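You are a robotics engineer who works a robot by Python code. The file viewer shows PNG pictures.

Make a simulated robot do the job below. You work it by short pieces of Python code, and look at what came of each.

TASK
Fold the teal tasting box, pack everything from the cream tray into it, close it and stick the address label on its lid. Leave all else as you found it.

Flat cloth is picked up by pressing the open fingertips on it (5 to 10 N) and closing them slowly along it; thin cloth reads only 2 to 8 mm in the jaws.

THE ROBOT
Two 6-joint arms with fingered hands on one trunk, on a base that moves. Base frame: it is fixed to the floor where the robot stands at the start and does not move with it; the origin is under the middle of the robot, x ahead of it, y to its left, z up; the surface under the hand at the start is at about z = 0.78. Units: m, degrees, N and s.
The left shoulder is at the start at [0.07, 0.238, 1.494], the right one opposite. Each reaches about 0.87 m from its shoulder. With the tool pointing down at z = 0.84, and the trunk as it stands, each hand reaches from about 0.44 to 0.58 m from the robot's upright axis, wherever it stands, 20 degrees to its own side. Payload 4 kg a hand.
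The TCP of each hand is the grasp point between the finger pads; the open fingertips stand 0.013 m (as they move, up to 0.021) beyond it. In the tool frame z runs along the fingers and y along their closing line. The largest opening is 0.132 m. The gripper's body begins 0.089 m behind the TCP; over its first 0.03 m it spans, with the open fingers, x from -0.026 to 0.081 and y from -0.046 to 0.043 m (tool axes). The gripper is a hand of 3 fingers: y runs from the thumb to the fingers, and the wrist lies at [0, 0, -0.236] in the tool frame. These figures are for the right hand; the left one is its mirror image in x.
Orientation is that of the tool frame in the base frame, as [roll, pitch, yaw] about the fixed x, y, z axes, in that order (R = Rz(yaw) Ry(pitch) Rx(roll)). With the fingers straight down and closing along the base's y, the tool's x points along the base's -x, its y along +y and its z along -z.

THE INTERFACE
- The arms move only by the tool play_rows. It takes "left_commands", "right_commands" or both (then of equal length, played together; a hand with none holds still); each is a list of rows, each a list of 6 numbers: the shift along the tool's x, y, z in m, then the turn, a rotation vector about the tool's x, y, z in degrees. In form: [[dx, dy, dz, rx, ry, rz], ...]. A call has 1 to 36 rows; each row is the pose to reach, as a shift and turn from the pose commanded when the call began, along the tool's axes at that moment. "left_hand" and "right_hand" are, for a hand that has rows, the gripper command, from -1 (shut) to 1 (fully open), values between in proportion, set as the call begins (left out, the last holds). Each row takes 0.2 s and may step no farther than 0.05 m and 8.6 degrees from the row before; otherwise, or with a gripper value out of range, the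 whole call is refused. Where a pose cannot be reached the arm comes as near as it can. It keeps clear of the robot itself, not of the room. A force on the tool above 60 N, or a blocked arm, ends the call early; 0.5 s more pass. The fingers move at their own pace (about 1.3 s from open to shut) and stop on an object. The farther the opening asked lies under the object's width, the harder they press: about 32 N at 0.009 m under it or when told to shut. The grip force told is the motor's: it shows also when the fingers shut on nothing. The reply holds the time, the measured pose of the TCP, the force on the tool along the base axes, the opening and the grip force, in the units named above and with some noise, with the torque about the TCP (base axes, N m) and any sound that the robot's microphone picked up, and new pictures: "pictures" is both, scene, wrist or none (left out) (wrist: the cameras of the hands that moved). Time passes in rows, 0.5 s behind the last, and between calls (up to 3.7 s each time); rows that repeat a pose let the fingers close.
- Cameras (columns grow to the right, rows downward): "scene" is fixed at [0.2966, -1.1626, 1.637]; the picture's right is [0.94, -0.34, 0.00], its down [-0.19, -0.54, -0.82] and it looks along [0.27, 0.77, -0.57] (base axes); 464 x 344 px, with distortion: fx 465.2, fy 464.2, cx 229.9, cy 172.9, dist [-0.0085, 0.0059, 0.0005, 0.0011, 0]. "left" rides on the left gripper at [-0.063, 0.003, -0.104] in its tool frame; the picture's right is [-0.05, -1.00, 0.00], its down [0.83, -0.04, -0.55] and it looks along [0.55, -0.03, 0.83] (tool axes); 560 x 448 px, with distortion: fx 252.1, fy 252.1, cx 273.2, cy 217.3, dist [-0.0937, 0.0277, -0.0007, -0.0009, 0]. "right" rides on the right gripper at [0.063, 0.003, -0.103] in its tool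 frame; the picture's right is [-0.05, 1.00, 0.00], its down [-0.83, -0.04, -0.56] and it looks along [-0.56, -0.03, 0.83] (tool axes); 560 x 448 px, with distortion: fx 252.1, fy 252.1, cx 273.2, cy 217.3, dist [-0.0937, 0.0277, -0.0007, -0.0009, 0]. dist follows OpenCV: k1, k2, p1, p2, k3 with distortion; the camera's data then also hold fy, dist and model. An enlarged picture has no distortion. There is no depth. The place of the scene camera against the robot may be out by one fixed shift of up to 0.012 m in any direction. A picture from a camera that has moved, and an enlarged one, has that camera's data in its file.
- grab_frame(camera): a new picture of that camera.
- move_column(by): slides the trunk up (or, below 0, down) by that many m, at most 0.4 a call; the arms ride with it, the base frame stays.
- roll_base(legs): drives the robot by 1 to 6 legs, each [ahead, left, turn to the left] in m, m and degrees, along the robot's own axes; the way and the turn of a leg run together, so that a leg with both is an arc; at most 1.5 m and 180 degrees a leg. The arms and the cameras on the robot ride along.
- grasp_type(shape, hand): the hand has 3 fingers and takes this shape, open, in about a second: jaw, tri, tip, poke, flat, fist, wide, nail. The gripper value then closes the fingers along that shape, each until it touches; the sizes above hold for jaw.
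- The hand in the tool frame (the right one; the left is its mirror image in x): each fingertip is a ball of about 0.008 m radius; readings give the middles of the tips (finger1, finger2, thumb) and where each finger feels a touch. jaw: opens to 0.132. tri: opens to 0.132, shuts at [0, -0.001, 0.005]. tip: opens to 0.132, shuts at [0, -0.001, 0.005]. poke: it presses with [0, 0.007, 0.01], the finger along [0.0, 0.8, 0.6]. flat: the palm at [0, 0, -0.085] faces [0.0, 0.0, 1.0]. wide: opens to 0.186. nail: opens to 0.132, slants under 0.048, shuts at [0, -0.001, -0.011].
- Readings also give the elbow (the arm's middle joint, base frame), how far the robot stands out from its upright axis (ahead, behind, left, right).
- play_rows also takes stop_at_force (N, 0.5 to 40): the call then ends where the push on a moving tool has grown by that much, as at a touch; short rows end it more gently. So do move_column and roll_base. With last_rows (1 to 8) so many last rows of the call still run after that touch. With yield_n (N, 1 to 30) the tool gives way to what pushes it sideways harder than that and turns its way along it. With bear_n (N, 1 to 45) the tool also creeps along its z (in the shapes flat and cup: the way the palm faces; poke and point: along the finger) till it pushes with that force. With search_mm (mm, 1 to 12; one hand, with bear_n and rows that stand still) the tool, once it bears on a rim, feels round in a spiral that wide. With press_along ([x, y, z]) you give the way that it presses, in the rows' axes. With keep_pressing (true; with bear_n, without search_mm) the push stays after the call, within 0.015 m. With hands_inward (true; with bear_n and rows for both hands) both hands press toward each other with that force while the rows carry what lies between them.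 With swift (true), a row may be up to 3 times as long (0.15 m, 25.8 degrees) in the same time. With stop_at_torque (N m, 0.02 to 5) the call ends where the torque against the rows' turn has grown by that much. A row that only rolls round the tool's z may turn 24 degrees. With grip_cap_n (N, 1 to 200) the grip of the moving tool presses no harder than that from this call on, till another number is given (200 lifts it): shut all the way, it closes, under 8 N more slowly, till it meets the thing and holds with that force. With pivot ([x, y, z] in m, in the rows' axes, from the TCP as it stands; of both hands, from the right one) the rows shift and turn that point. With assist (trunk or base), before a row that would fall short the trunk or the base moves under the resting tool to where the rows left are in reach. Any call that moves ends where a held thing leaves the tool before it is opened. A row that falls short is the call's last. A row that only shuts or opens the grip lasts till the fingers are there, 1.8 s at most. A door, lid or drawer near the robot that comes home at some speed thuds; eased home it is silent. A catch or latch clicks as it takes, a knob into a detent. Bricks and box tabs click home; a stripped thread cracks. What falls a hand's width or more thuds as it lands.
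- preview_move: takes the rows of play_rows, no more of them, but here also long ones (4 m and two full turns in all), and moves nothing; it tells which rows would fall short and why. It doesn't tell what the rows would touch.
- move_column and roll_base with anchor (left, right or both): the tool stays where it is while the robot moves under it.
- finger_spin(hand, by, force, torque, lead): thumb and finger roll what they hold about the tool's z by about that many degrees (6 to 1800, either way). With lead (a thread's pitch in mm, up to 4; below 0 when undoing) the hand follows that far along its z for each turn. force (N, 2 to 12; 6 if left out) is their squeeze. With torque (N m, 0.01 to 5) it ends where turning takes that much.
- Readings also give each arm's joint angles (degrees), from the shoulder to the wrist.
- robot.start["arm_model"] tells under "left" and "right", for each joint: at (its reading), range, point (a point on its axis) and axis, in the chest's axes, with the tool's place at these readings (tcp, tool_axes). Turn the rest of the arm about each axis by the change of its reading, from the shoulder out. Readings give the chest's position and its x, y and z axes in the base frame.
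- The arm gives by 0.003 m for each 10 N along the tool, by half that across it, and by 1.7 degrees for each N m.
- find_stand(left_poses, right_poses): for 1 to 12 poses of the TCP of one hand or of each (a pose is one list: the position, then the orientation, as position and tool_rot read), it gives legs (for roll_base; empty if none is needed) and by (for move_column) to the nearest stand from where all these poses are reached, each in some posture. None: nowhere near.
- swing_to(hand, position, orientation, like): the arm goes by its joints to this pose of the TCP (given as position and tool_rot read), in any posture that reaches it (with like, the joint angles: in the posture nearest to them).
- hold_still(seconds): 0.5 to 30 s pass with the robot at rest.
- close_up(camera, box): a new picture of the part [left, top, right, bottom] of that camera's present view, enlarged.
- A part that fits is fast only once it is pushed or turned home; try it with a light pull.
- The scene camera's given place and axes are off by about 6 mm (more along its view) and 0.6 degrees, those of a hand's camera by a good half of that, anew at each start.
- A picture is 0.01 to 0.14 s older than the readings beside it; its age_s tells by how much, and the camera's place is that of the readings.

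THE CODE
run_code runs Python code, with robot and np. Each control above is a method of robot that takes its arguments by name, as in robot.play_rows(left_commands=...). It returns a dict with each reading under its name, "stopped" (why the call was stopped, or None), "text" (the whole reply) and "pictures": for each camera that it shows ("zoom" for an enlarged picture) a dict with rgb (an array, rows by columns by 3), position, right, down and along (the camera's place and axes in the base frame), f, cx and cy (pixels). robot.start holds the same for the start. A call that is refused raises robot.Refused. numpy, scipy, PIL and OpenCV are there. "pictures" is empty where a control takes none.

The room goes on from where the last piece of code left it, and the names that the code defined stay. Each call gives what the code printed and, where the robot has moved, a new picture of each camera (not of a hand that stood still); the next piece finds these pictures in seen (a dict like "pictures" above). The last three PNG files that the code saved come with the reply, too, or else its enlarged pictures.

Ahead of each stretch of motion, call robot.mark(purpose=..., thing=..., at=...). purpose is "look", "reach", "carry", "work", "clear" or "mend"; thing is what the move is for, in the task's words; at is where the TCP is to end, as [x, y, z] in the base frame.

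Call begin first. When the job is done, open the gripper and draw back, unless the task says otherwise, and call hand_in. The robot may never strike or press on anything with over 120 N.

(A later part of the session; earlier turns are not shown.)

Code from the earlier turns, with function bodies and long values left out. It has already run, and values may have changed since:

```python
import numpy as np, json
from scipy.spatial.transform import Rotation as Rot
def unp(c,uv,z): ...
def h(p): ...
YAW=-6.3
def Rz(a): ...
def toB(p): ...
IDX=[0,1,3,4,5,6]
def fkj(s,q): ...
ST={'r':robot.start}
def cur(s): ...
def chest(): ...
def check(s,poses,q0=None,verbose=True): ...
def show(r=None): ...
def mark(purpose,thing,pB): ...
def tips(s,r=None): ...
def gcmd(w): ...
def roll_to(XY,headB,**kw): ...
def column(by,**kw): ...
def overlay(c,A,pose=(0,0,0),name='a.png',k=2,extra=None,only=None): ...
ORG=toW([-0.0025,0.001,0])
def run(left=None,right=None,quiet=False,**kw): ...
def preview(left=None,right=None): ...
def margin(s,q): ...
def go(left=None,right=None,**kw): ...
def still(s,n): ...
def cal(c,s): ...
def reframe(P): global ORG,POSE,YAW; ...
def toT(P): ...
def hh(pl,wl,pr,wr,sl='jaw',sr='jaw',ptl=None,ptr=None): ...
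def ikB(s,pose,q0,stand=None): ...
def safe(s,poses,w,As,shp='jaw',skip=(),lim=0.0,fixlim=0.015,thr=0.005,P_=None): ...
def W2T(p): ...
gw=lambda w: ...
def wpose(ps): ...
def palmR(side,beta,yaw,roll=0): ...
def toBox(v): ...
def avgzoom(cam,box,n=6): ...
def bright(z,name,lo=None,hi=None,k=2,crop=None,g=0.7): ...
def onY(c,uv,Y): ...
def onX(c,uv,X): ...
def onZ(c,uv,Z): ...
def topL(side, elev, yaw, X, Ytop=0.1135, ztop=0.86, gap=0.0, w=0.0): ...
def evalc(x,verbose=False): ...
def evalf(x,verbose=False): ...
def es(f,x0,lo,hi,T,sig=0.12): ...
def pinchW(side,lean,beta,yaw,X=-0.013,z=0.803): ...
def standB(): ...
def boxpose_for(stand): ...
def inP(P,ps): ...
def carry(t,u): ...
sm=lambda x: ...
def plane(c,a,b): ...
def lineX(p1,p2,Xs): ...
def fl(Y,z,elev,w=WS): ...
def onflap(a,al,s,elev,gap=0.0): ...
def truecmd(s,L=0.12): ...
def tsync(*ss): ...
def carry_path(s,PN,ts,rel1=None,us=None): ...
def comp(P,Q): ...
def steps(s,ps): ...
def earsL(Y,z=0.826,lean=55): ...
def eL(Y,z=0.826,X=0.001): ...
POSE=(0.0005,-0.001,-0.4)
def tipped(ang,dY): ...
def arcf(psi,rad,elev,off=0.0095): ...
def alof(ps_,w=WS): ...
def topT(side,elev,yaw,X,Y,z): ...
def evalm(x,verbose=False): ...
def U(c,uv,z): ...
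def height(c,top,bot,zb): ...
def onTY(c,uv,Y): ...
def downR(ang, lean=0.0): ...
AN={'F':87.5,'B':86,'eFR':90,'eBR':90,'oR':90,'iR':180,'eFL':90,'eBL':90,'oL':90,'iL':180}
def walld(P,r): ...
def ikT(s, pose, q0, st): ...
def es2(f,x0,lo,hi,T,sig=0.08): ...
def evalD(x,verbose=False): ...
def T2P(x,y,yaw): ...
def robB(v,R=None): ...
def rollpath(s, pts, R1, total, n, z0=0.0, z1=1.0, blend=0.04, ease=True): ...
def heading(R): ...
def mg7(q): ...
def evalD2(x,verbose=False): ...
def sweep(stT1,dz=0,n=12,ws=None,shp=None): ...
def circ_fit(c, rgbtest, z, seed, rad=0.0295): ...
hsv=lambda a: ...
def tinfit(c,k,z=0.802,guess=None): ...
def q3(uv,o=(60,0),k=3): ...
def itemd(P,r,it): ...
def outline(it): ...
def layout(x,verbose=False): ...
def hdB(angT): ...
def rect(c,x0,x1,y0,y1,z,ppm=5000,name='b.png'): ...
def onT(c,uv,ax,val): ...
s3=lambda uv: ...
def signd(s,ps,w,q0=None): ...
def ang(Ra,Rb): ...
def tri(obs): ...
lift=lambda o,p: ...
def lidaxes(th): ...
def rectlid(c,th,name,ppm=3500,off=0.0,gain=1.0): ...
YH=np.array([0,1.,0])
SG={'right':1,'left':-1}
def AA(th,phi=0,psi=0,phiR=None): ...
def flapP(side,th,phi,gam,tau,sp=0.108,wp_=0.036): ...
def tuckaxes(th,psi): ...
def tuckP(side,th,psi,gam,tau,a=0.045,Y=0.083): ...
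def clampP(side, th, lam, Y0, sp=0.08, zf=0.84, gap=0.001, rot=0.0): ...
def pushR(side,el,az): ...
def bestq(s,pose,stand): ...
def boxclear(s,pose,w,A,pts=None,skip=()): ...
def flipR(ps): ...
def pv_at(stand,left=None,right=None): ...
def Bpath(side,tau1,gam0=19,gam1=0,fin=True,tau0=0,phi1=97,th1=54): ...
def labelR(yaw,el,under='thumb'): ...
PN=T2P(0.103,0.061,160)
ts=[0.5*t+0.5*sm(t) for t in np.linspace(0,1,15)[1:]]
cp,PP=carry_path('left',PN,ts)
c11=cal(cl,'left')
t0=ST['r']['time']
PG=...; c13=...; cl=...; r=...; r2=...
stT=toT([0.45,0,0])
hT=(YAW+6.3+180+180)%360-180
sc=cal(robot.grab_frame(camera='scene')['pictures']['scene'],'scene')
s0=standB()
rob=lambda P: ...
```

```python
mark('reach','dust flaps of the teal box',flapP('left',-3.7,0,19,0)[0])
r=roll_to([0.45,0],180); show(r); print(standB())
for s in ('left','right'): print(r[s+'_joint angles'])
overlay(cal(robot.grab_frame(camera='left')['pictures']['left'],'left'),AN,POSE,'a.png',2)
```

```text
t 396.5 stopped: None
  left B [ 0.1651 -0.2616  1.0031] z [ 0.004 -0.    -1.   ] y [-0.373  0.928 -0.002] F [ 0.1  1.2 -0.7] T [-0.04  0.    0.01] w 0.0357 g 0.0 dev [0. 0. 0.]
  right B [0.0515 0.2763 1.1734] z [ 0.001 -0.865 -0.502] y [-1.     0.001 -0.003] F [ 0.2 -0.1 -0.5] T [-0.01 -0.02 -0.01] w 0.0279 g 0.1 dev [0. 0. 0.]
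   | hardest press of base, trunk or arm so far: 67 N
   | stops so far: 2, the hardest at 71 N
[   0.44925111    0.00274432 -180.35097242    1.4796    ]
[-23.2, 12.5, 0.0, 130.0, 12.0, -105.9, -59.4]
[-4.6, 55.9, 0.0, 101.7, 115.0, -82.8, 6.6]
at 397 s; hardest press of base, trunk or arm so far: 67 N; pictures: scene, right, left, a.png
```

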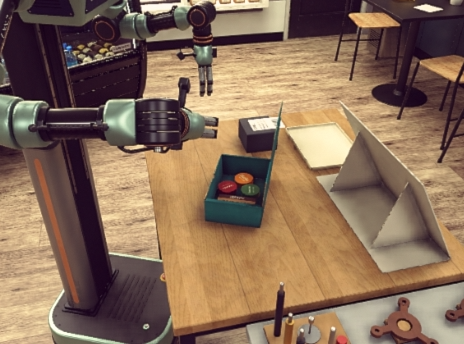

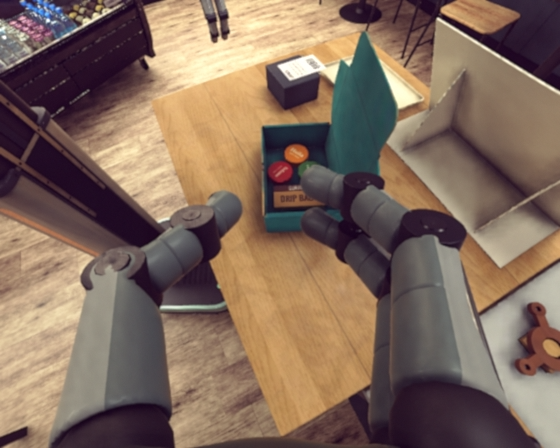

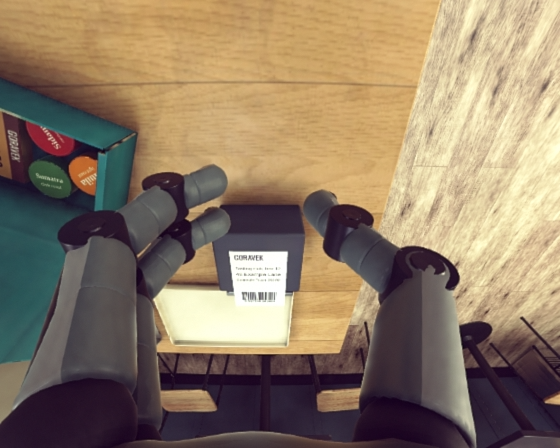

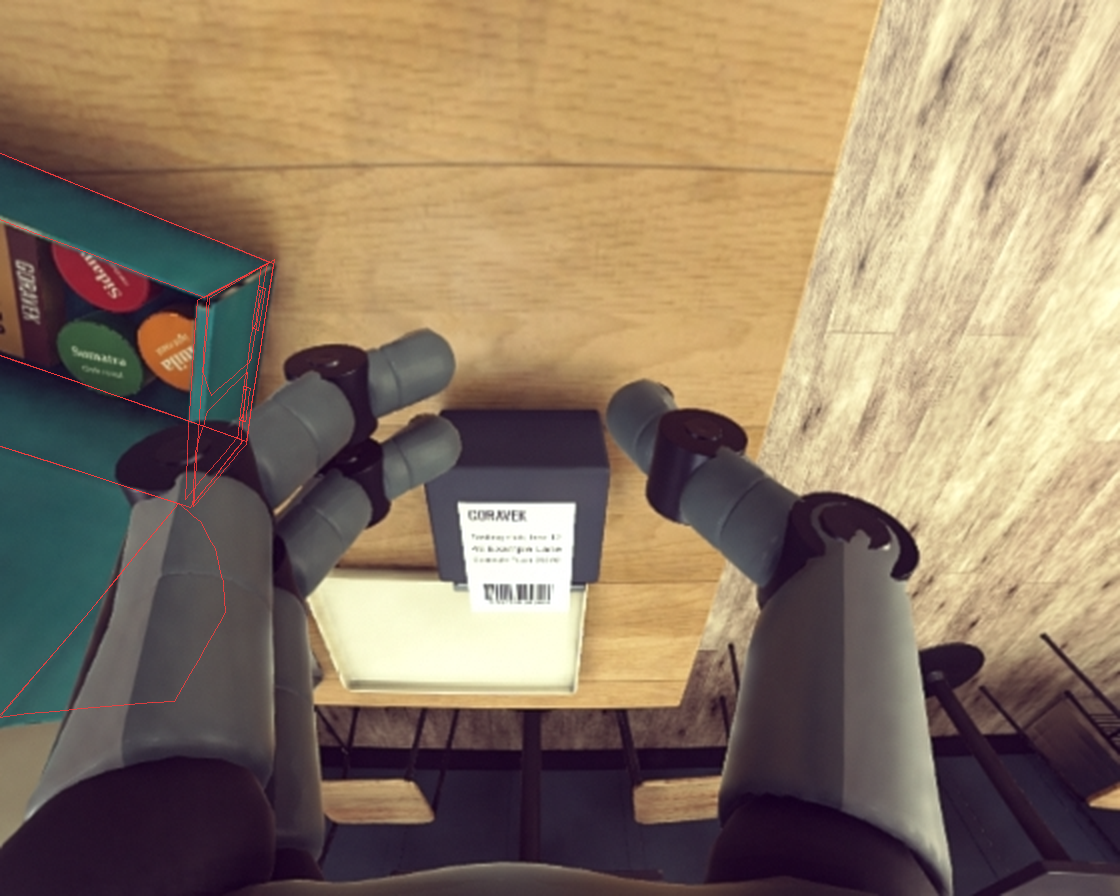

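```python
tsync()
GAM=12; SP=0.108; WP=0.038
def FB(side,th,phi,tau,lead=6,back=0.0,gam=None):
    gam=GAM if gam is None else gam
    p,R=flapP(side,th,phi,gam,tau,SP,WP); c=p+R@[0,-0.0005,0.0045]; R2=flapP(side,th,phi+lead,gam,tau-(0 if gam==0 else 0),SP,WP)[1]@np.diag([-1,-1,1])
    return c-R2@[0,-0.0005,0.0045+back],R2
PH=[0,6,14,22,30,38,46,54,62,70,78,86,93,98]
def foldB(side): return [FB(side,-3.7+7*(p/98)**2,p,25*min(1,p/85),lead=8-4*p/98) for p in PH]
def lowerB(side,th1=54): return [FB(side,t,98,25,lead=4) for t in np.linspace(3.3,th1,9)[1:]]
for s in ('left','right'):
    K=foldB(s)+lowerB(s); As=[AA(-3.7+7*(p/98)**2,p) for p in PH]+[AA(t,98) for t in np.linspace(3.3,54,9)[1:]]
    o=check(s,K,q0=[25,-4,0,73,12,-101,-165])
    for i in range(0,len(K),3): print('  ',i,o[i][0][IDX].round(),round(margin(s,o[i][0]),1),boxclear(s,K[i],0.003,As[i],o[i][1],skip=('tip-d','0-d')))
    Rr=Rot.from_matrix([k[1] for k in K]); print(np.degrees((Rr[:-1].inv()*Rr[1:]).magnitude()).round(1))
print([hh(a,0.003,b,0.003) for a,b in list(zip(foldB('left')+lowerB('left'),foldB('right')+lowerB('right')))[::7]])
```

```text
left rows 22 min margin 0.0 err 0.1597 jump 32 end q [ -23.   -5.   76.  123.  -26. -172.]
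   0 [  25.   -5.   70.    8.  -96. -168.] 3.5 (np.float64(8.9), 'th1-dR')
   3 [  23.   -4.   73.   10.  -98. -148.] 7.2 (np.float64(7.4), 'fa1-dR')
   6 [  18.   -3.   79.   15.  -98. -126.] 6.9 (np.float64(5.2), 'fa1-dR')
   9 [  10.   -3.   88.   20.  -92. -105.] 6.7 (np.float64(3.2), 'fa1-dR')
   12 [  1.  -6.  97.  18. -81. -87.] 3.9 (np.float64(2.2), 'fa1-dR')
   15 [-13.  -8. 104.  18. -61. -92.] 0.8 (np.float64(2.2), 'fa1-dR')
   18 [ -24.   -8.   98.   41.  -31. -121.] 1.5 (np.float64(2.2), 'fa1-dR')
   21 [ -23.   -5.   76.  123.  -26. -172.] 0.0 (np.float64(2.2), 'fa1-dR')
[5.6 7.5 7.5 7.5 7.5 7.5 7.5 7.5 7.5 7.5 7.6 6.8 4.8 6.3 6.3 6.3 6.3 6.3 6.3 6.3 6.3]
right rows 22 min margin -0.9 err 0.1573 jump 31 end q [ -22.   -6.   76.  121.  -26. -172.]
   0 [  26.   -6.   69.    7.  -96. -169.] 3.3 (np.float64(8.9), 'th1-dL')
   3 [  23.   -6.   72.    9.  -98. -148.] 6.0 (np.float64(7.4), 'fa1-dL')
   6 [  19.   -5.   78.   14.  -98. -126.] 5.6 (np.float64(5.2), 'fa1-dL')
   9 [  11.   -4.   87.   19.  -92. -105.] 5.2 (np.float64(3.2), 'fa1-dL')
   12 [  1.  -7.  96.  17. -81. -87.] 2.2 (np.float64(2.2), 'fa1-dL')
   15 [-12. -10. 103.  17. -61. -93.] -0.8 (np.float64(2.2), 'fa1-dL')
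   18 [ -24.   -9.   98.   40.  -32. -122.] 0.2 (np.float64(2.2), 'fa1-dL')
   21 [ -22.   -6.   76.  121.  -26. -172.] 0.0 (np.float64(2.2), 'fa1-dL')
[5.6 7.5 7.5 7.5 7.5 7.5 7.5 7.5 7.5 7.5 7.6 6.8 4.8 6.3 6.3 6.3 6.3 6.3 6.3 6.3 6.3]
[('abox', 'abox', np.float64(243.6)), ('fa2', 'fa2', np.float64(198.1)), ('fc2', 'fc2', np.float64(146.0)), ('fc2', 'fc2', np.float64(146.0))]
at 397 s; hardest press of base, trunk or arm so far: 67 N; pictures: scene
```

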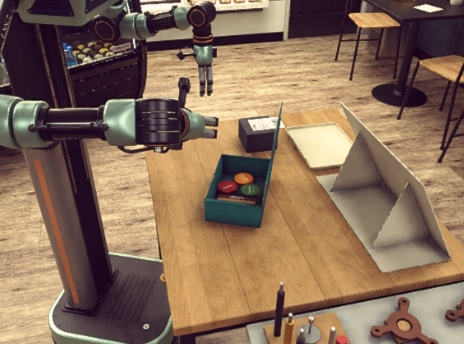

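```python
def FB(side,th,phi,tau,lead=6,back=0.0,dY=0.0):
    p,R=flapP(side,th,phi,GAM,tau,SP,WP); c=p+R@[0,-0.0005,0.0045]; R2=flapP(side,th,phi+lead,GAM,tau,SP,WP)[1]@np.diag([-1,-1,1])
    return c-R2@[0,-0.0005,0.0045+back]+dY*YH,R2
def fkB(s,q):
    cp,cR=chest(); p,R,J,pt=fkj(s,np.array(q,float)); return toB(cp+cR@p),Rz(YAW).T@cR@R
for GAM,TAU,PHI in ((12,27,96),(8,27,96),(5,27,96),(8,25,96)):
    PH=np.r_[0,np.linspace(6,PHI-5,12),PHI]
    out=[]
    for s in ('left','right'):
        K=[FB(s,-3.7+7*(p/PHI)**2,p,TAU*min(1,p/80),lead=8-5*p/PHI,dY=0.003*p/PHI) for p in PH]+[FB(s,t,PHI,TAU,lead=3,dY=0.003) for t in np.linspace(3.3,48,9)[1:]]
        o=check(s,K,q0=[25,-4,0,73,12,-101,-165],verbose=False); out.append((s,round(min(margin(s,a[0]) for a in o),1),o[0][0][[1,6]].round(),round(min(a[0][1] for a in o),1),o[-1][0][IDX].round()))
    print(GAM,TAU,PHI,out)
```

```text
12 27 96 [('left', 0.0, array([  -5., -168.]), np.float64(-6.3), array([ -24.,   -5.,   85.,   92.,  -24., -172.])), ('right', 0.0, array([  -6., -169.]), np.float64(-6.7), array([ -24.,   -5.,   85.,   91.,  -25., -172.]))]
8 27 96 [('left', 3.3, array([  -7., -168.]), np.float64(-6.6), array([ -24.,   -5.,   88.,   78.,  -25., -162.])), ('right', 2.9, array([  -8., -168.]), np.float64(-7.9), array([ -24.,   -5.,   87.,   78.,  -26., -162.]))]
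5 27 96 [('left', 3.7, array([  -8., -168.]), np.float64(-8.1), array([ -24.,   -4.,   89.,   69.,  -27., -151.])), ('right', 3.1, array([  -9., -168.]), np.float64(-9.3), array([ -23.,   -5.,   89.,   69.,  -27., -151.]))]
8 25 96 [('left', 1.6, array([  -7., -168.]), np.float64(-7.4), array([ -25.,   -6.,   88.,   75.,  -23., -160.])), ('right', 1.3, array([  -8., -168.]), np.float64(-7.9), array([ -24.,   -6.,   88.,   74.,  -24., -160.]))]
at 397 s; hardest press of base, trunk or arm so far: 67 N; pictures: none, as the robot has not moved
```

```python
GAM,TAU,PHI=8,27,96
PH=np.r_[0,np.linspace(6,PHI-5,12),PHI]
APP={}
for s in ('left','right'):
    pre=FB(s,-3.7,0,0,lead=8,back=0.048); q0=np.array(ST['r'][s+'_joint angles']); q1,e,_=ikB(s,pre,[25,-4,0,73,12,-101,-165]); print(s,q0[IDX],q1[IDX].round(),margin(s,q1),e)
    N=13; ps=[]; p0,R0=cur(s); e0=p0-fkB(s,q0)[0]; 
    for i in range(1,N+1):
        t=i/N; u=0.5*t+0.5*sm(t); ur=np.clip(t/0.92,0,1); ur=0.6*ur+0.4*sm(ur); q=q0+(q1-q0)*u; q[6]=q0[6]+(q1[6]-q0[6])*ur; p,R=fkB(s,q)
        p=p+e0*(1-u)+np.array([0,SG[s]*0.025,0.03])*np.sin(np.pi*u)**2*(u>0)
        ps.append((p,R))
    ps[-1]=pre; APP[s]=ps
    print(steps(s,ps),safe(s,ps,0.036,AN,thr=0.02),min(signd(s,ps,0.036)))
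    print(np.array([p[0] for p in ps]).round(3).tolist())
print(min((hh(a,0.036,b,0.036)[::-1] for a,b in zip(APP['left'],APP['right']))))
full=lambda s:APP[s]+[FB(s,-3.7+7*(p/PHI)**2,p,TAU*min(1,p/80),lead=8-5*p/PHI,dY=0.002*p/PHI) for p in PH]+[FB(s,t,PHI,TAU,lead=3,dY=0.002) for t in np.linspace(3.3,48,9)[1:]]
print(len(full('left')),preview(full('left'),full('right'))['text'][:500])
```

```text
left [ -23.2   12.5  130.    12.  -105.9  -59.4] [  27.   -6.   76.    3. -105. -168.] 4.159719520782971 1.7876177289304442e-05
left rows 13 min margin 4.2 err 0.0000 jump 12 end q [  27.   -6.   76.    3. -105. -168.]
    10 m7.1 {} {'thtip-dR': 18.7}
(np.float64(0.031), np.float64(10.4)) True (113, 'th2')
[[0.152, -0.264, 0.999], [0.136, -0.265, 0.996], [0.116, -0.266, 0.996], [0.094, -0.268, 0.999], [0.069, -0.267, 1.003], [0.044, -0.262, 1.007], [0.018, -0.251, 1.008], [-0.006, -0.234, 1.006], [-0.029, -0.214, 1.004], [-0.05, -0.194, 1.004], [-0.067, -0.176, 1.006], [-0.081, -0.162, 1.011], [-0.091, -0.153, 1.017]]
right [ -4.6  55.9 101.7 115.  -82.8   6.6] [  27.   -8.   75.    1. -105. -168.] 3.8596739900996226 1.4120657205954217e-07
right rows 13 min margin 3.9 err 0.0000 jump 17 end q [  27.   -8.   75.    1. -105. -168.]
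(np.float64(0.03), np.float64(17.5)) True (242, 'th2')
[[0.042, 0.278, 1.158], [0.03, 0.282, 1.14], [0.016, 0.287, 1.121], [0.0, 0.291, 1.104], [-0.016, 0.293, 1.087], [-0.032, 0.288, 1.07], [-0.046, 0.275, 1.052], [-0.059, 0.255, 1.035], [-0.069, 0.23, 1.02], [-0.078, 0.205, 1.011], [-0.084, 0.183, 1.009], [-0.088, 0.166, 1.012], [-0.091, 0.153, 1.017]]
(np.float64(238.3), 'abox', 'abox')
35 every row is in reach
left fingertips at the last pose, as now bent (base frame): [[0.696, -0.057, 0.901], [0.709, -0.061, 0.921], [0.739, -0.025, 0.892]]
right fingertips at the last pose, as now bent (base frame): [[0.613, -0.198, 0.9], [0.623, -0.208, 0.92], [0.608, -0.244, 0.894]]
at 397 s; hardest press of base, trunk or arm so far: 67 N; pictures: scene
```

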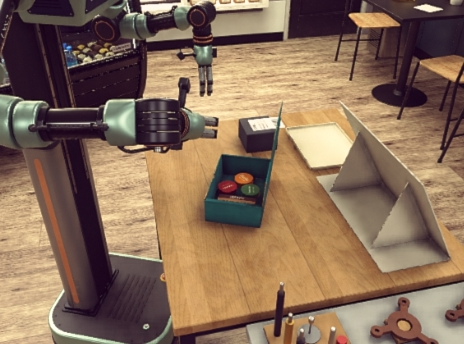

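```python
for s in ('left','right'):
    pre=APP[s][-1]; p0=cur(s)[0]; N=13
    ctl=np.array([-0.07,SG[s]*0.235,1.06 if s=='right' else 1.04]); ps=[]
    for i in range(1,N+1):
        t=i/N; u=0.5*t+0.5*sm(t); ps.append(((1-u)**2*p0+2*u*(1-u)*ctl+u*u*pre[0],APP[s][i-1][1]))
    ok=safe(s,ps,0.036,AN,thr=0.02); print(steps(s,ps),ok)
    if ok: APP[s]=ps
pv=preview(APP['left'],APP['right'])['text']; print(pv[:60])
if pv.startswith('every row'):
    mark('reach','dust flaps of the teal box',FB('right',-3.7,0,0)[0])
    r=run(left=APP['left'],right=APP['right'],right_hand=gcmd(0.036),swift=True)
    cl=robot.grab_frame(camera='left')['pictures']['left']; c14=cal(cl,'left'); overlay(c14,AN,POSE,'a.png',2)
    cr=robot.grab_frame(camera='right')['pictures']['right']; c15=cal(cr,'right'); overlay(c15,AN,POSE,'b.png',2)
    print(r['left_joint angles'],r['right_joint angles'])
```

```text
left rows 13 min margin 2.0 err 0.0000 jump 10 end q [  27.   -6.   76.    3. -105. -168.]
(np.float64(0.032), np.float64(10.4)) True
right rows 13 min margin 3.9 err 0.0000 jump 18 end q [  27.   -8.   75.    1. -105. -168.]
(np.float64(0.025), np.float64(17.5)) True
every row is in reach
left fingertips at the last pose, as n
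t 400.3 stopped: None
  left B [-0.092  -0.151   1.0172] z [ 0.045  0.137 -0.99 ] y [0.988 0.141 0.064] F [-0.1 -0.2  0.8] T [ 0.01 -0.   -0.01] w 0.0357 g 0.0 dev [-0.0009  0.0022 -0.0001]
  right B [-0.09    0.154   1.0179] z [ 0.047 -0.135 -0.99 ] y [ 0.988 -0.139  0.066] F [0.6 1.1 0.3] T [ 0.03 -0.01 -0.01] w 0.0357 g 0.1 dev [0.0012 0.0009 0.0006]
   | left joints allow a turn about the tool's z of: [0.0, -340.0]
   | right joints allow a turn about the tool's z of: [340.0, 0.0]
   | hardest press of base, trunk or arm so far: 67 N
   | stops so far: 2, the hardest at 71 N
[25.9, -6.6, 0.0, 77.7, 2.1, -105.7, -167.7] [26.0, -8.0, 0.0, 77.4, 0.8, -105.7, -168.3]
at 400 s; hardest press of base, trunk or arm so far: 67 N; pictures: scene, right, left, a.png, b.png
```

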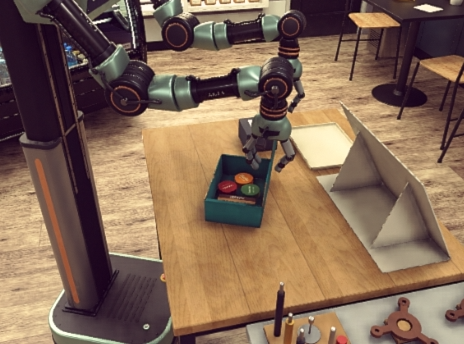

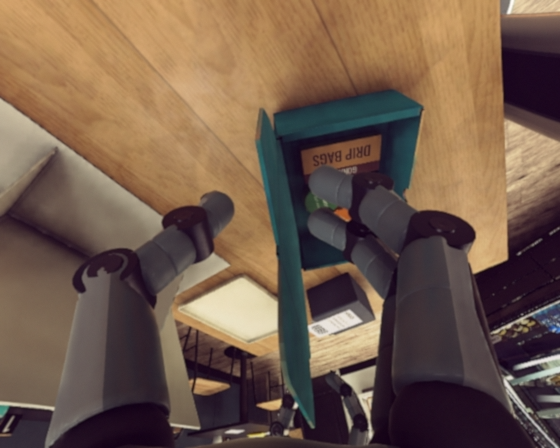

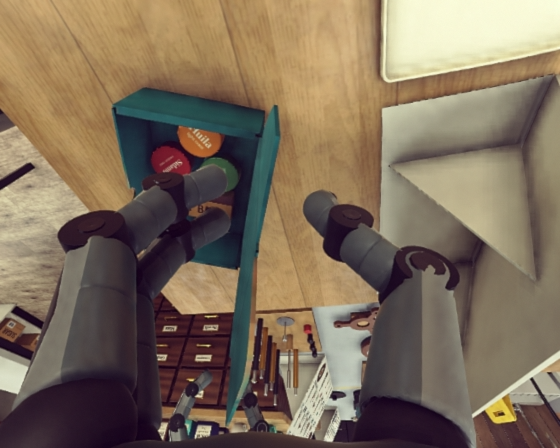

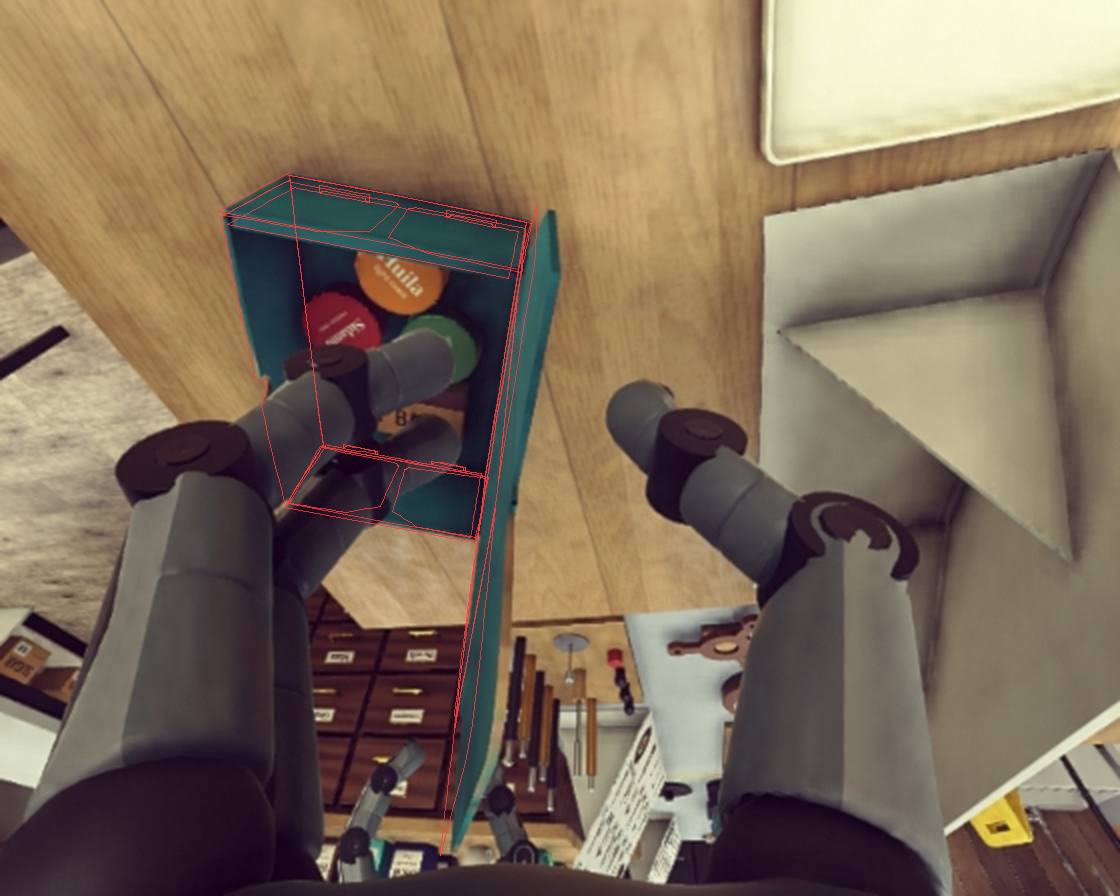

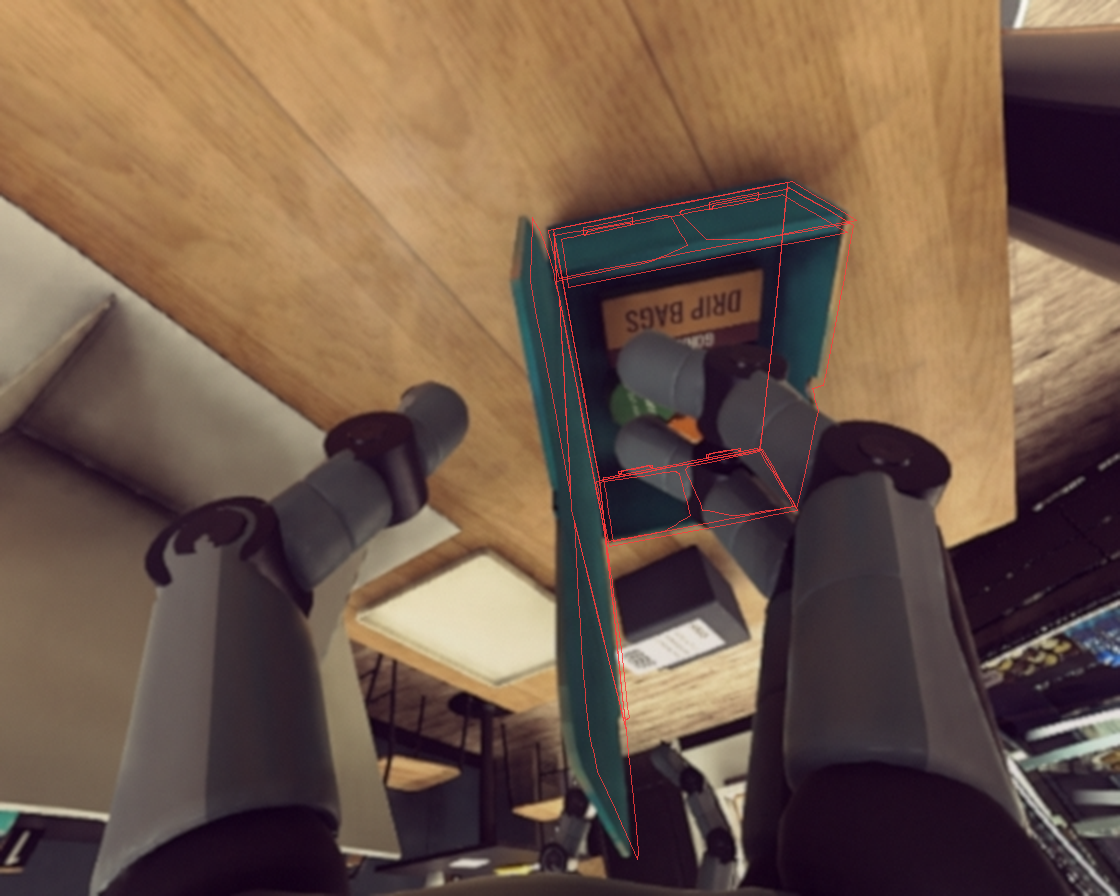

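```python
TH0=-5.3
L={s:[FB(s,TH0,0,0,lead=8,back=b) for b in (0.036,0.018,0.005,0.0)] for s in ('left','right')}
r=go(left=L['left'],right=L['right'],left_hand=gw(0.024),right_hand=gcmd(0.026))
if r and r['stopped'] is None and max(np.abs(r['left_force']).max(),np.abs(r['right_force']).max())<4:
    r=run(left=still('left',1),right=still('right',1),left_hand=-1,right_hand=-1,grip_cap_n=10)
    print(tips('left').round(4),tips('right').round(4))
```

```text
t 402.2 stopped: None
  left B [-0.0942 -0.1466  0.9682] z [ 0.071  0.144 -0.987] y [0.986 0.142 0.092] F [-0.4  0.3  0. ] T [-0.02  0.01 -0.03] w 0.0241 g 0.0 dev [-0.0021 -0.     -0.0013]
  right B [-0.0911  0.1472  0.9698] z [ 0.076 -0.139 -0.987] y [ 0.986 -0.137  0.095] F [ 0.3 -0.3 -0.1] T [-0.01  0.01 -0.02] w 0.0258 g 0.1 dev [0.001  0.0006 0.0003]
   | left joints allow a turn about the tool's z of: [0.0, -340.0]
   | right joints allow a turn about the tool's z of: [340.0, 0.0]
   | hardest press of base, trunk or arm so far: 67 N
   | stops so far: 2, the hardest at 71 N
t 403.7 stopped: None
  left B [-0.0941 -0.1465  0.9686] z [ 0.071  0.144 -0.987] y [0.986 0.142 0.092] F [0.1 0.2 0.8] T [0.   0.04 0.  ] w 0.0 g 10.1 dev [-0.002   0.     -0.0009]
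  right B [-0.091   0.1475  0.97  ] z [ 0.076 -0.139 -0.987] y [ 0.986 -0.137  0.095] F [ 0.2 -0.5  0.4] T [-0.02 -0.   -0.03] w 0.0007 g 10.0 dev [0.0011 0.001  0.0005]
   | left_mean force: [0.21, 0.19, 0.37]
   | left_touch: [[-0.0113, 0.0014, 0.0061], [0.0137, 0.0042, 0.0054], [-0.0006, -0.0014, 0.0039]]
   | right_mean force: [0.03, -0.04, 0.1]
   | right_touch: [[0.0109, -0.0012, 0.0049], [-0.0123, 0.0022, 0.006], [0.0007, -0.0028, 0.0041]]
   | left joints allow a turn about the tool's z of: [0.0, -340.0]
   | right joints allow a turn about the tool's z of: [340.0, 0.0]
   | hardest press of base, trunk or arm so far: 67 N
   | stops so far: 2, the hardest at 71 N
[[-0.0833 -0.1566  0.9617]
 [-0.0849 -0.1324  0.9661]
 [-0.1022 -0.1469  0.963 ]] [[-0.083   0.1574  0.9638]
 [-0.0835  0.1334  0.9666]
 [-0.1013  0.1477  0.9651]]
at 404 s; hardest press of base, trunk or arm so far: 67 N; pictures: scene, right, left
```

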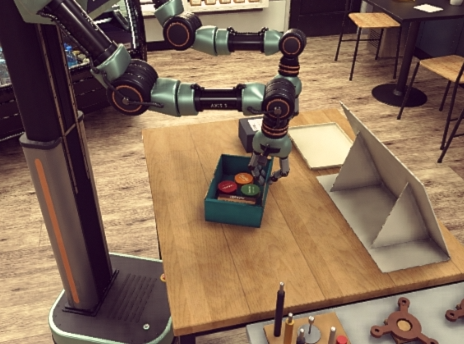

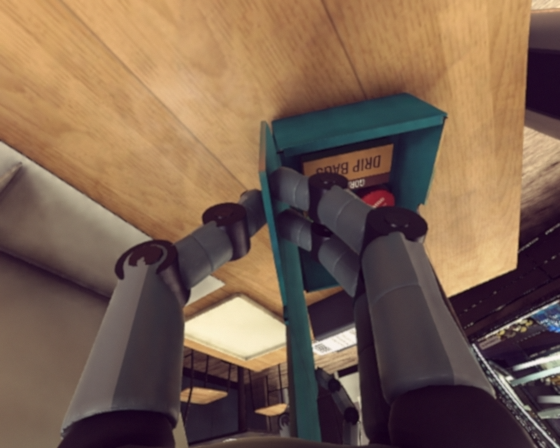

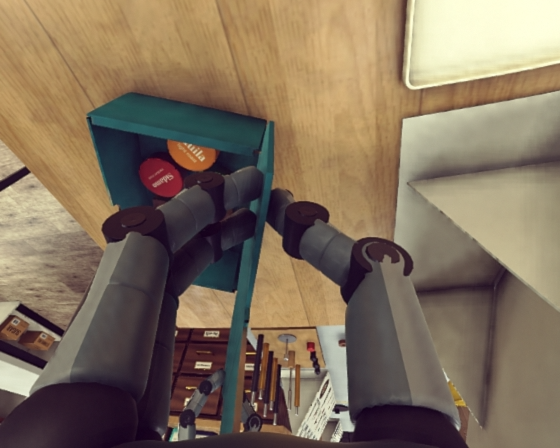

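```python
thf=lambda p:TH0+8*(p/PHI)**2
L={s:[FB(s,thf(p),p,TAU*min(1,p/80),lead=9-5*p/PHI,dY=0.002*p/PHI) for p in PH[1:]] for s in ('left','right')}
print(steps('left',L['left']),steps('right',L['right']))
mark('work','fold in both dust flaps of the teal box',L['right'][-1][0])
r=go(left=L['left'],right=L['right'],left_hand=-1,right_hand=-1,grip_cap_n=17,stop_at_force=15)
A_=AA(thf(PHI),PHI)
cl=robot.grab_frame(camera='left')['pictures']['left']; c14=cal(cl,'left'); overlay(c14,A_,POSE,'a.png',2)
cr=robot.grab_frame(camera='right')['pictures']['right']; c15=cal(cr,'right'); overlay(c15,A_,POSE,'b.png',2)
z=cal(robot.close_up(camera='scene',box=[180,80,330,240])['pictures']['zoom'],'scene'); overlay(z,A_,POSE,'c.png',2)
```

```text
(np.float64(0.006), np.float64(7.4)) (np.float64(0.006), np.float64(7.4))
t 407.5 stopped: None
  left B [-0.0366 -0.1039  0.9684] z [-0.238  0.423 -0.874] y [-0.074  0.889  0.451] F [ 0.2 -1.6 -1.2] T [-0.12 -0.06 -0.02] w 0.0 g 17.2 dev [0.0001 0.0011 0.0006]
  right B [-0.0373  0.1105  0.968 ] z [-0.242 -0.421 -0.874] y [-0.071 -0.891  0.449] F [0.2 1.6 0.7] T [ 0.1  -0.06  0.  ] w 0.0 g 17.2 dev [-0.0005  0.0015  0.0002]
   | left_touch: [[-0.0108, 0.0038, 0.0025], [0.0115, 0.0061, 0.004], [-0.0012, 0.0, 0.006]]
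   | right_touch: [[0.0113, 0.003, 0.0018], [-0.0116, 0.0039, 0.0044], [-0.0003, -0.0005, 0.0057]]
   | left joints allow a turn about the tool's z of: [90.0, -250.0]
   | right joints allow a turn about the tool's z of: [250.0, -80.0]
   | hardest press of base, trunk or arm so far: 67 N
   | stops so far: 2, the hardest at 71 N
at 408 s; hardest press of base, trunk or arm so far: 67 N; pictures: scene, right, left, a.png, b.png, c.png
```

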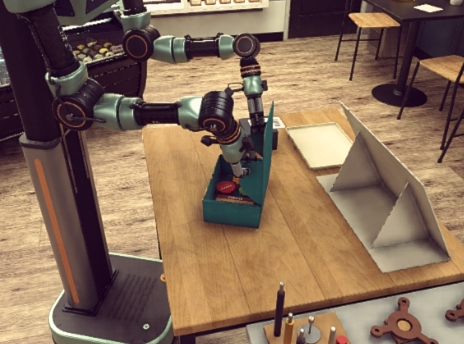

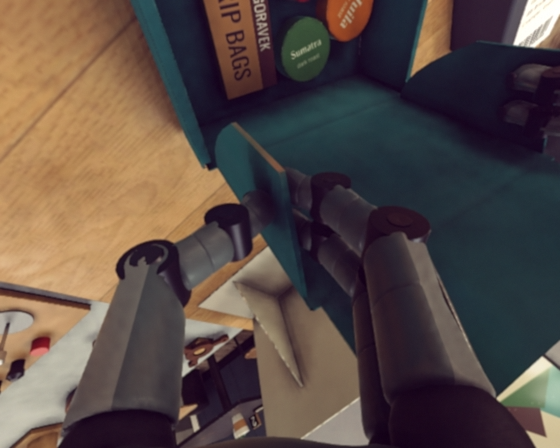

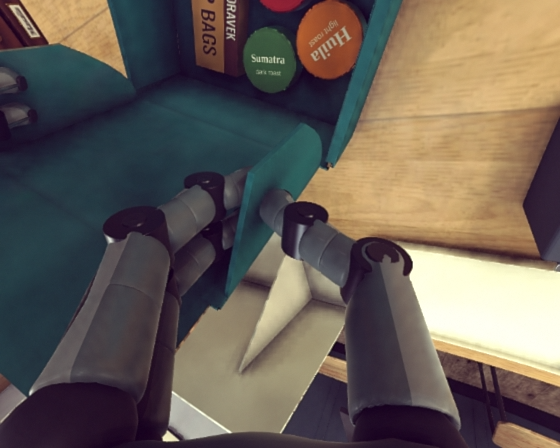

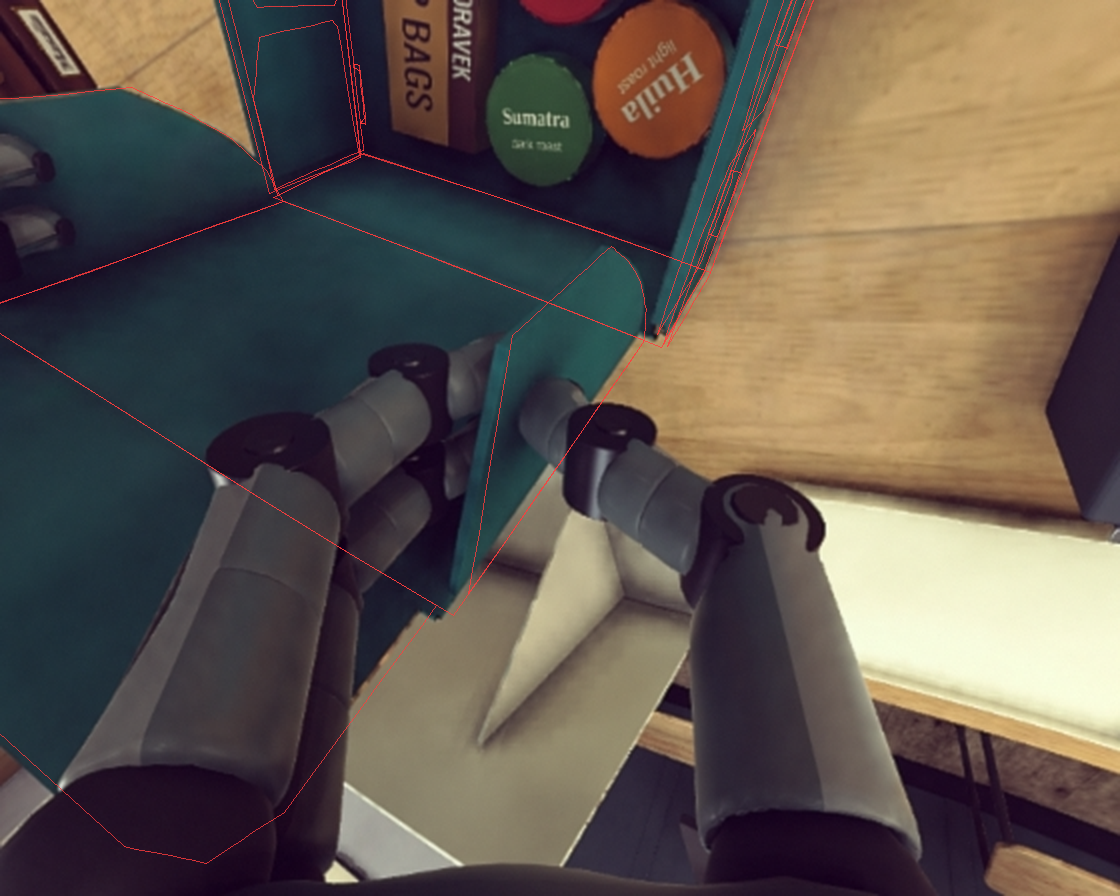

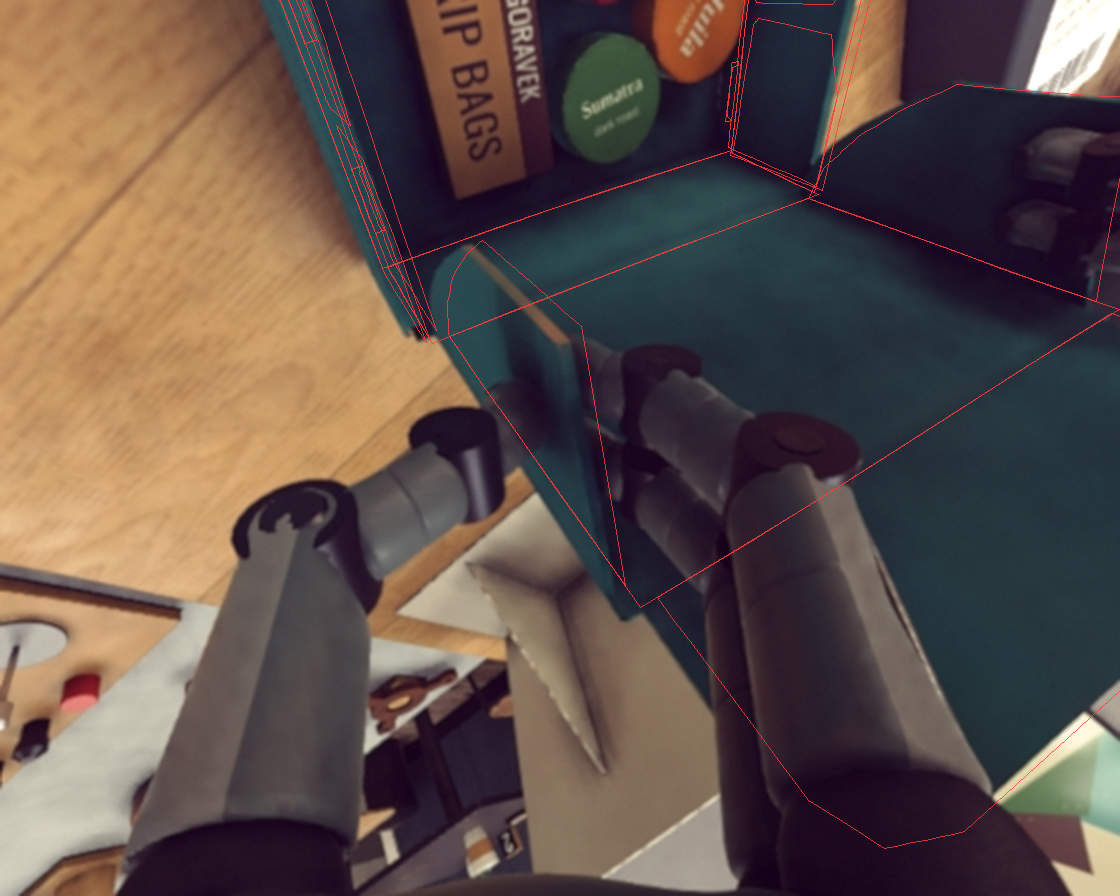

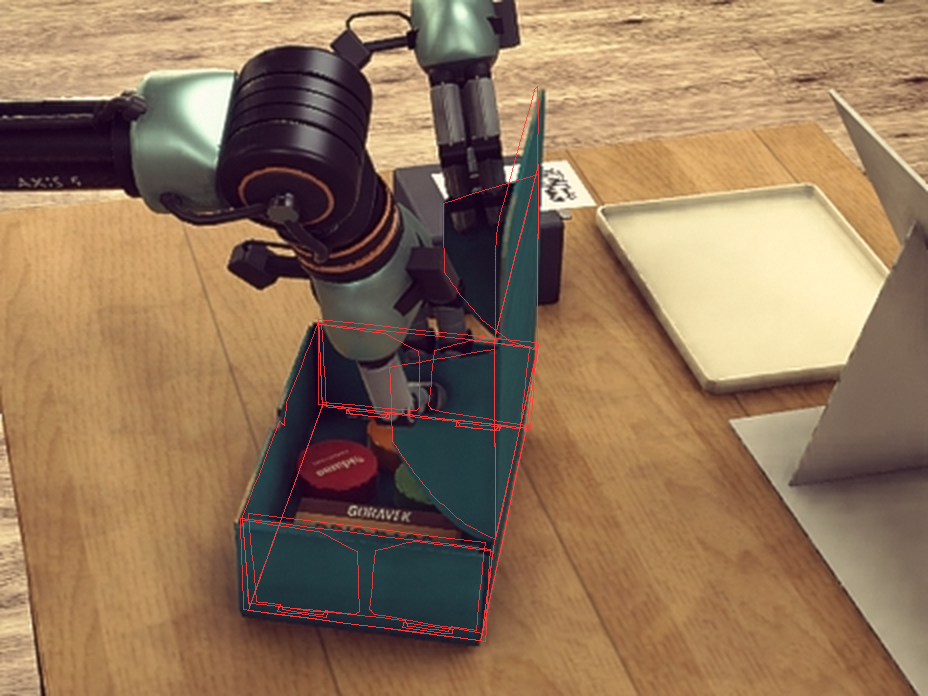

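```python
tt=[2.7+(48-2.7)*(0.6*t+0.4*sm(t)) for t in np.linspace(0,1,10)[1:]]
L={s:[FB(s,t,97,TAU,lead=3,dY=0.002) for t in tt] for s in ('left','right')}
print(steps('left',L['left']),steps('right',L['right']))
mark('work','lower the lid with the dust flaps into the box',L['right'][-1][0])
r=go(left=L['left'],right=L['right'],stop_at_force=12)
PQ=(0.001,0.003,0); A_=AA(48,96)
def look3(A_,PQ,box=(170,90,320,240)):
    global c14,c15,c16
    c14=cal(robot.grab_frame(camera='left')['pictures']['left'],'left'); overlay(c14,A_,PQ,'a.png',2)
    c15=cal(robot.grab_frame(camera='right')['pictures']['right'],'right'); overlay(c15,A_,PQ,'b.png',2)
    c16=cal(robot.close_up(camera='scene',box=list(box))['pictures']['zoom'],'scene'); overlay(c16,A_,PQ,'c.png',2.4)
look3(A_,PQ); print(ST['r']['left_joint angles'],ST['r']['right_joint angles'])
```

```text
(np.float64(0.012), np.float64(6.0)) (np.float64(0.012), np.float64(6.0))
t 411.7 stopped: None
  left B [ 0.0289 -0.1059  0.9045] z [-0.79   0.426 -0.441] y [0.272 0.888 0.371] F [ 0.   0.1 -1.9] T [-0.1  -0.04  0.04] w 0.0 g 17.1 dev [ 0.0004 -0.0016  0.0006]
  right B [0.0319 0.1095 0.9051] z [-0.787 -0.424 -0.447] y [ 0.27  -0.889  0.368] F [1.5 0.9 2.9] T [ 0.1  -0.06 -0.05] w 0.0 g 16.8 dev [0.0033 0.0012 0.0012]
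   | left_touch: [[-0.0112, 0.003, 0.0035], [0.0115, 0.0058, 0.0024], [-0.0009, -0.0015, 0.0056]]
   | right_touch: [[0.0104, 0.0036, 0.0016], [-0.012, 0.0036, 0.0035], [-0.0002, -0.0008, 0.006]]
   | left joints allow a turn about the tool's z of: [10.0, -330.0]
   | right joints allow a turn about the tool's z of: [330.0, -10.0]
   | hardest press of base, trunk or arm so far: 67 N
   | stops so far: 2, the hardest at 71 N
[-24.6, -4.6, 0.0, 87.8, 80.4, -24.7, -163.2] [-24.5, -5.1, 0.0, 88.1, 78.3, -25.5, -162.1]
at 412 s; hardest press of base, trunk or arm so far: 67 N; pictures: scene, right, left, a.png, b.png, c.png
```

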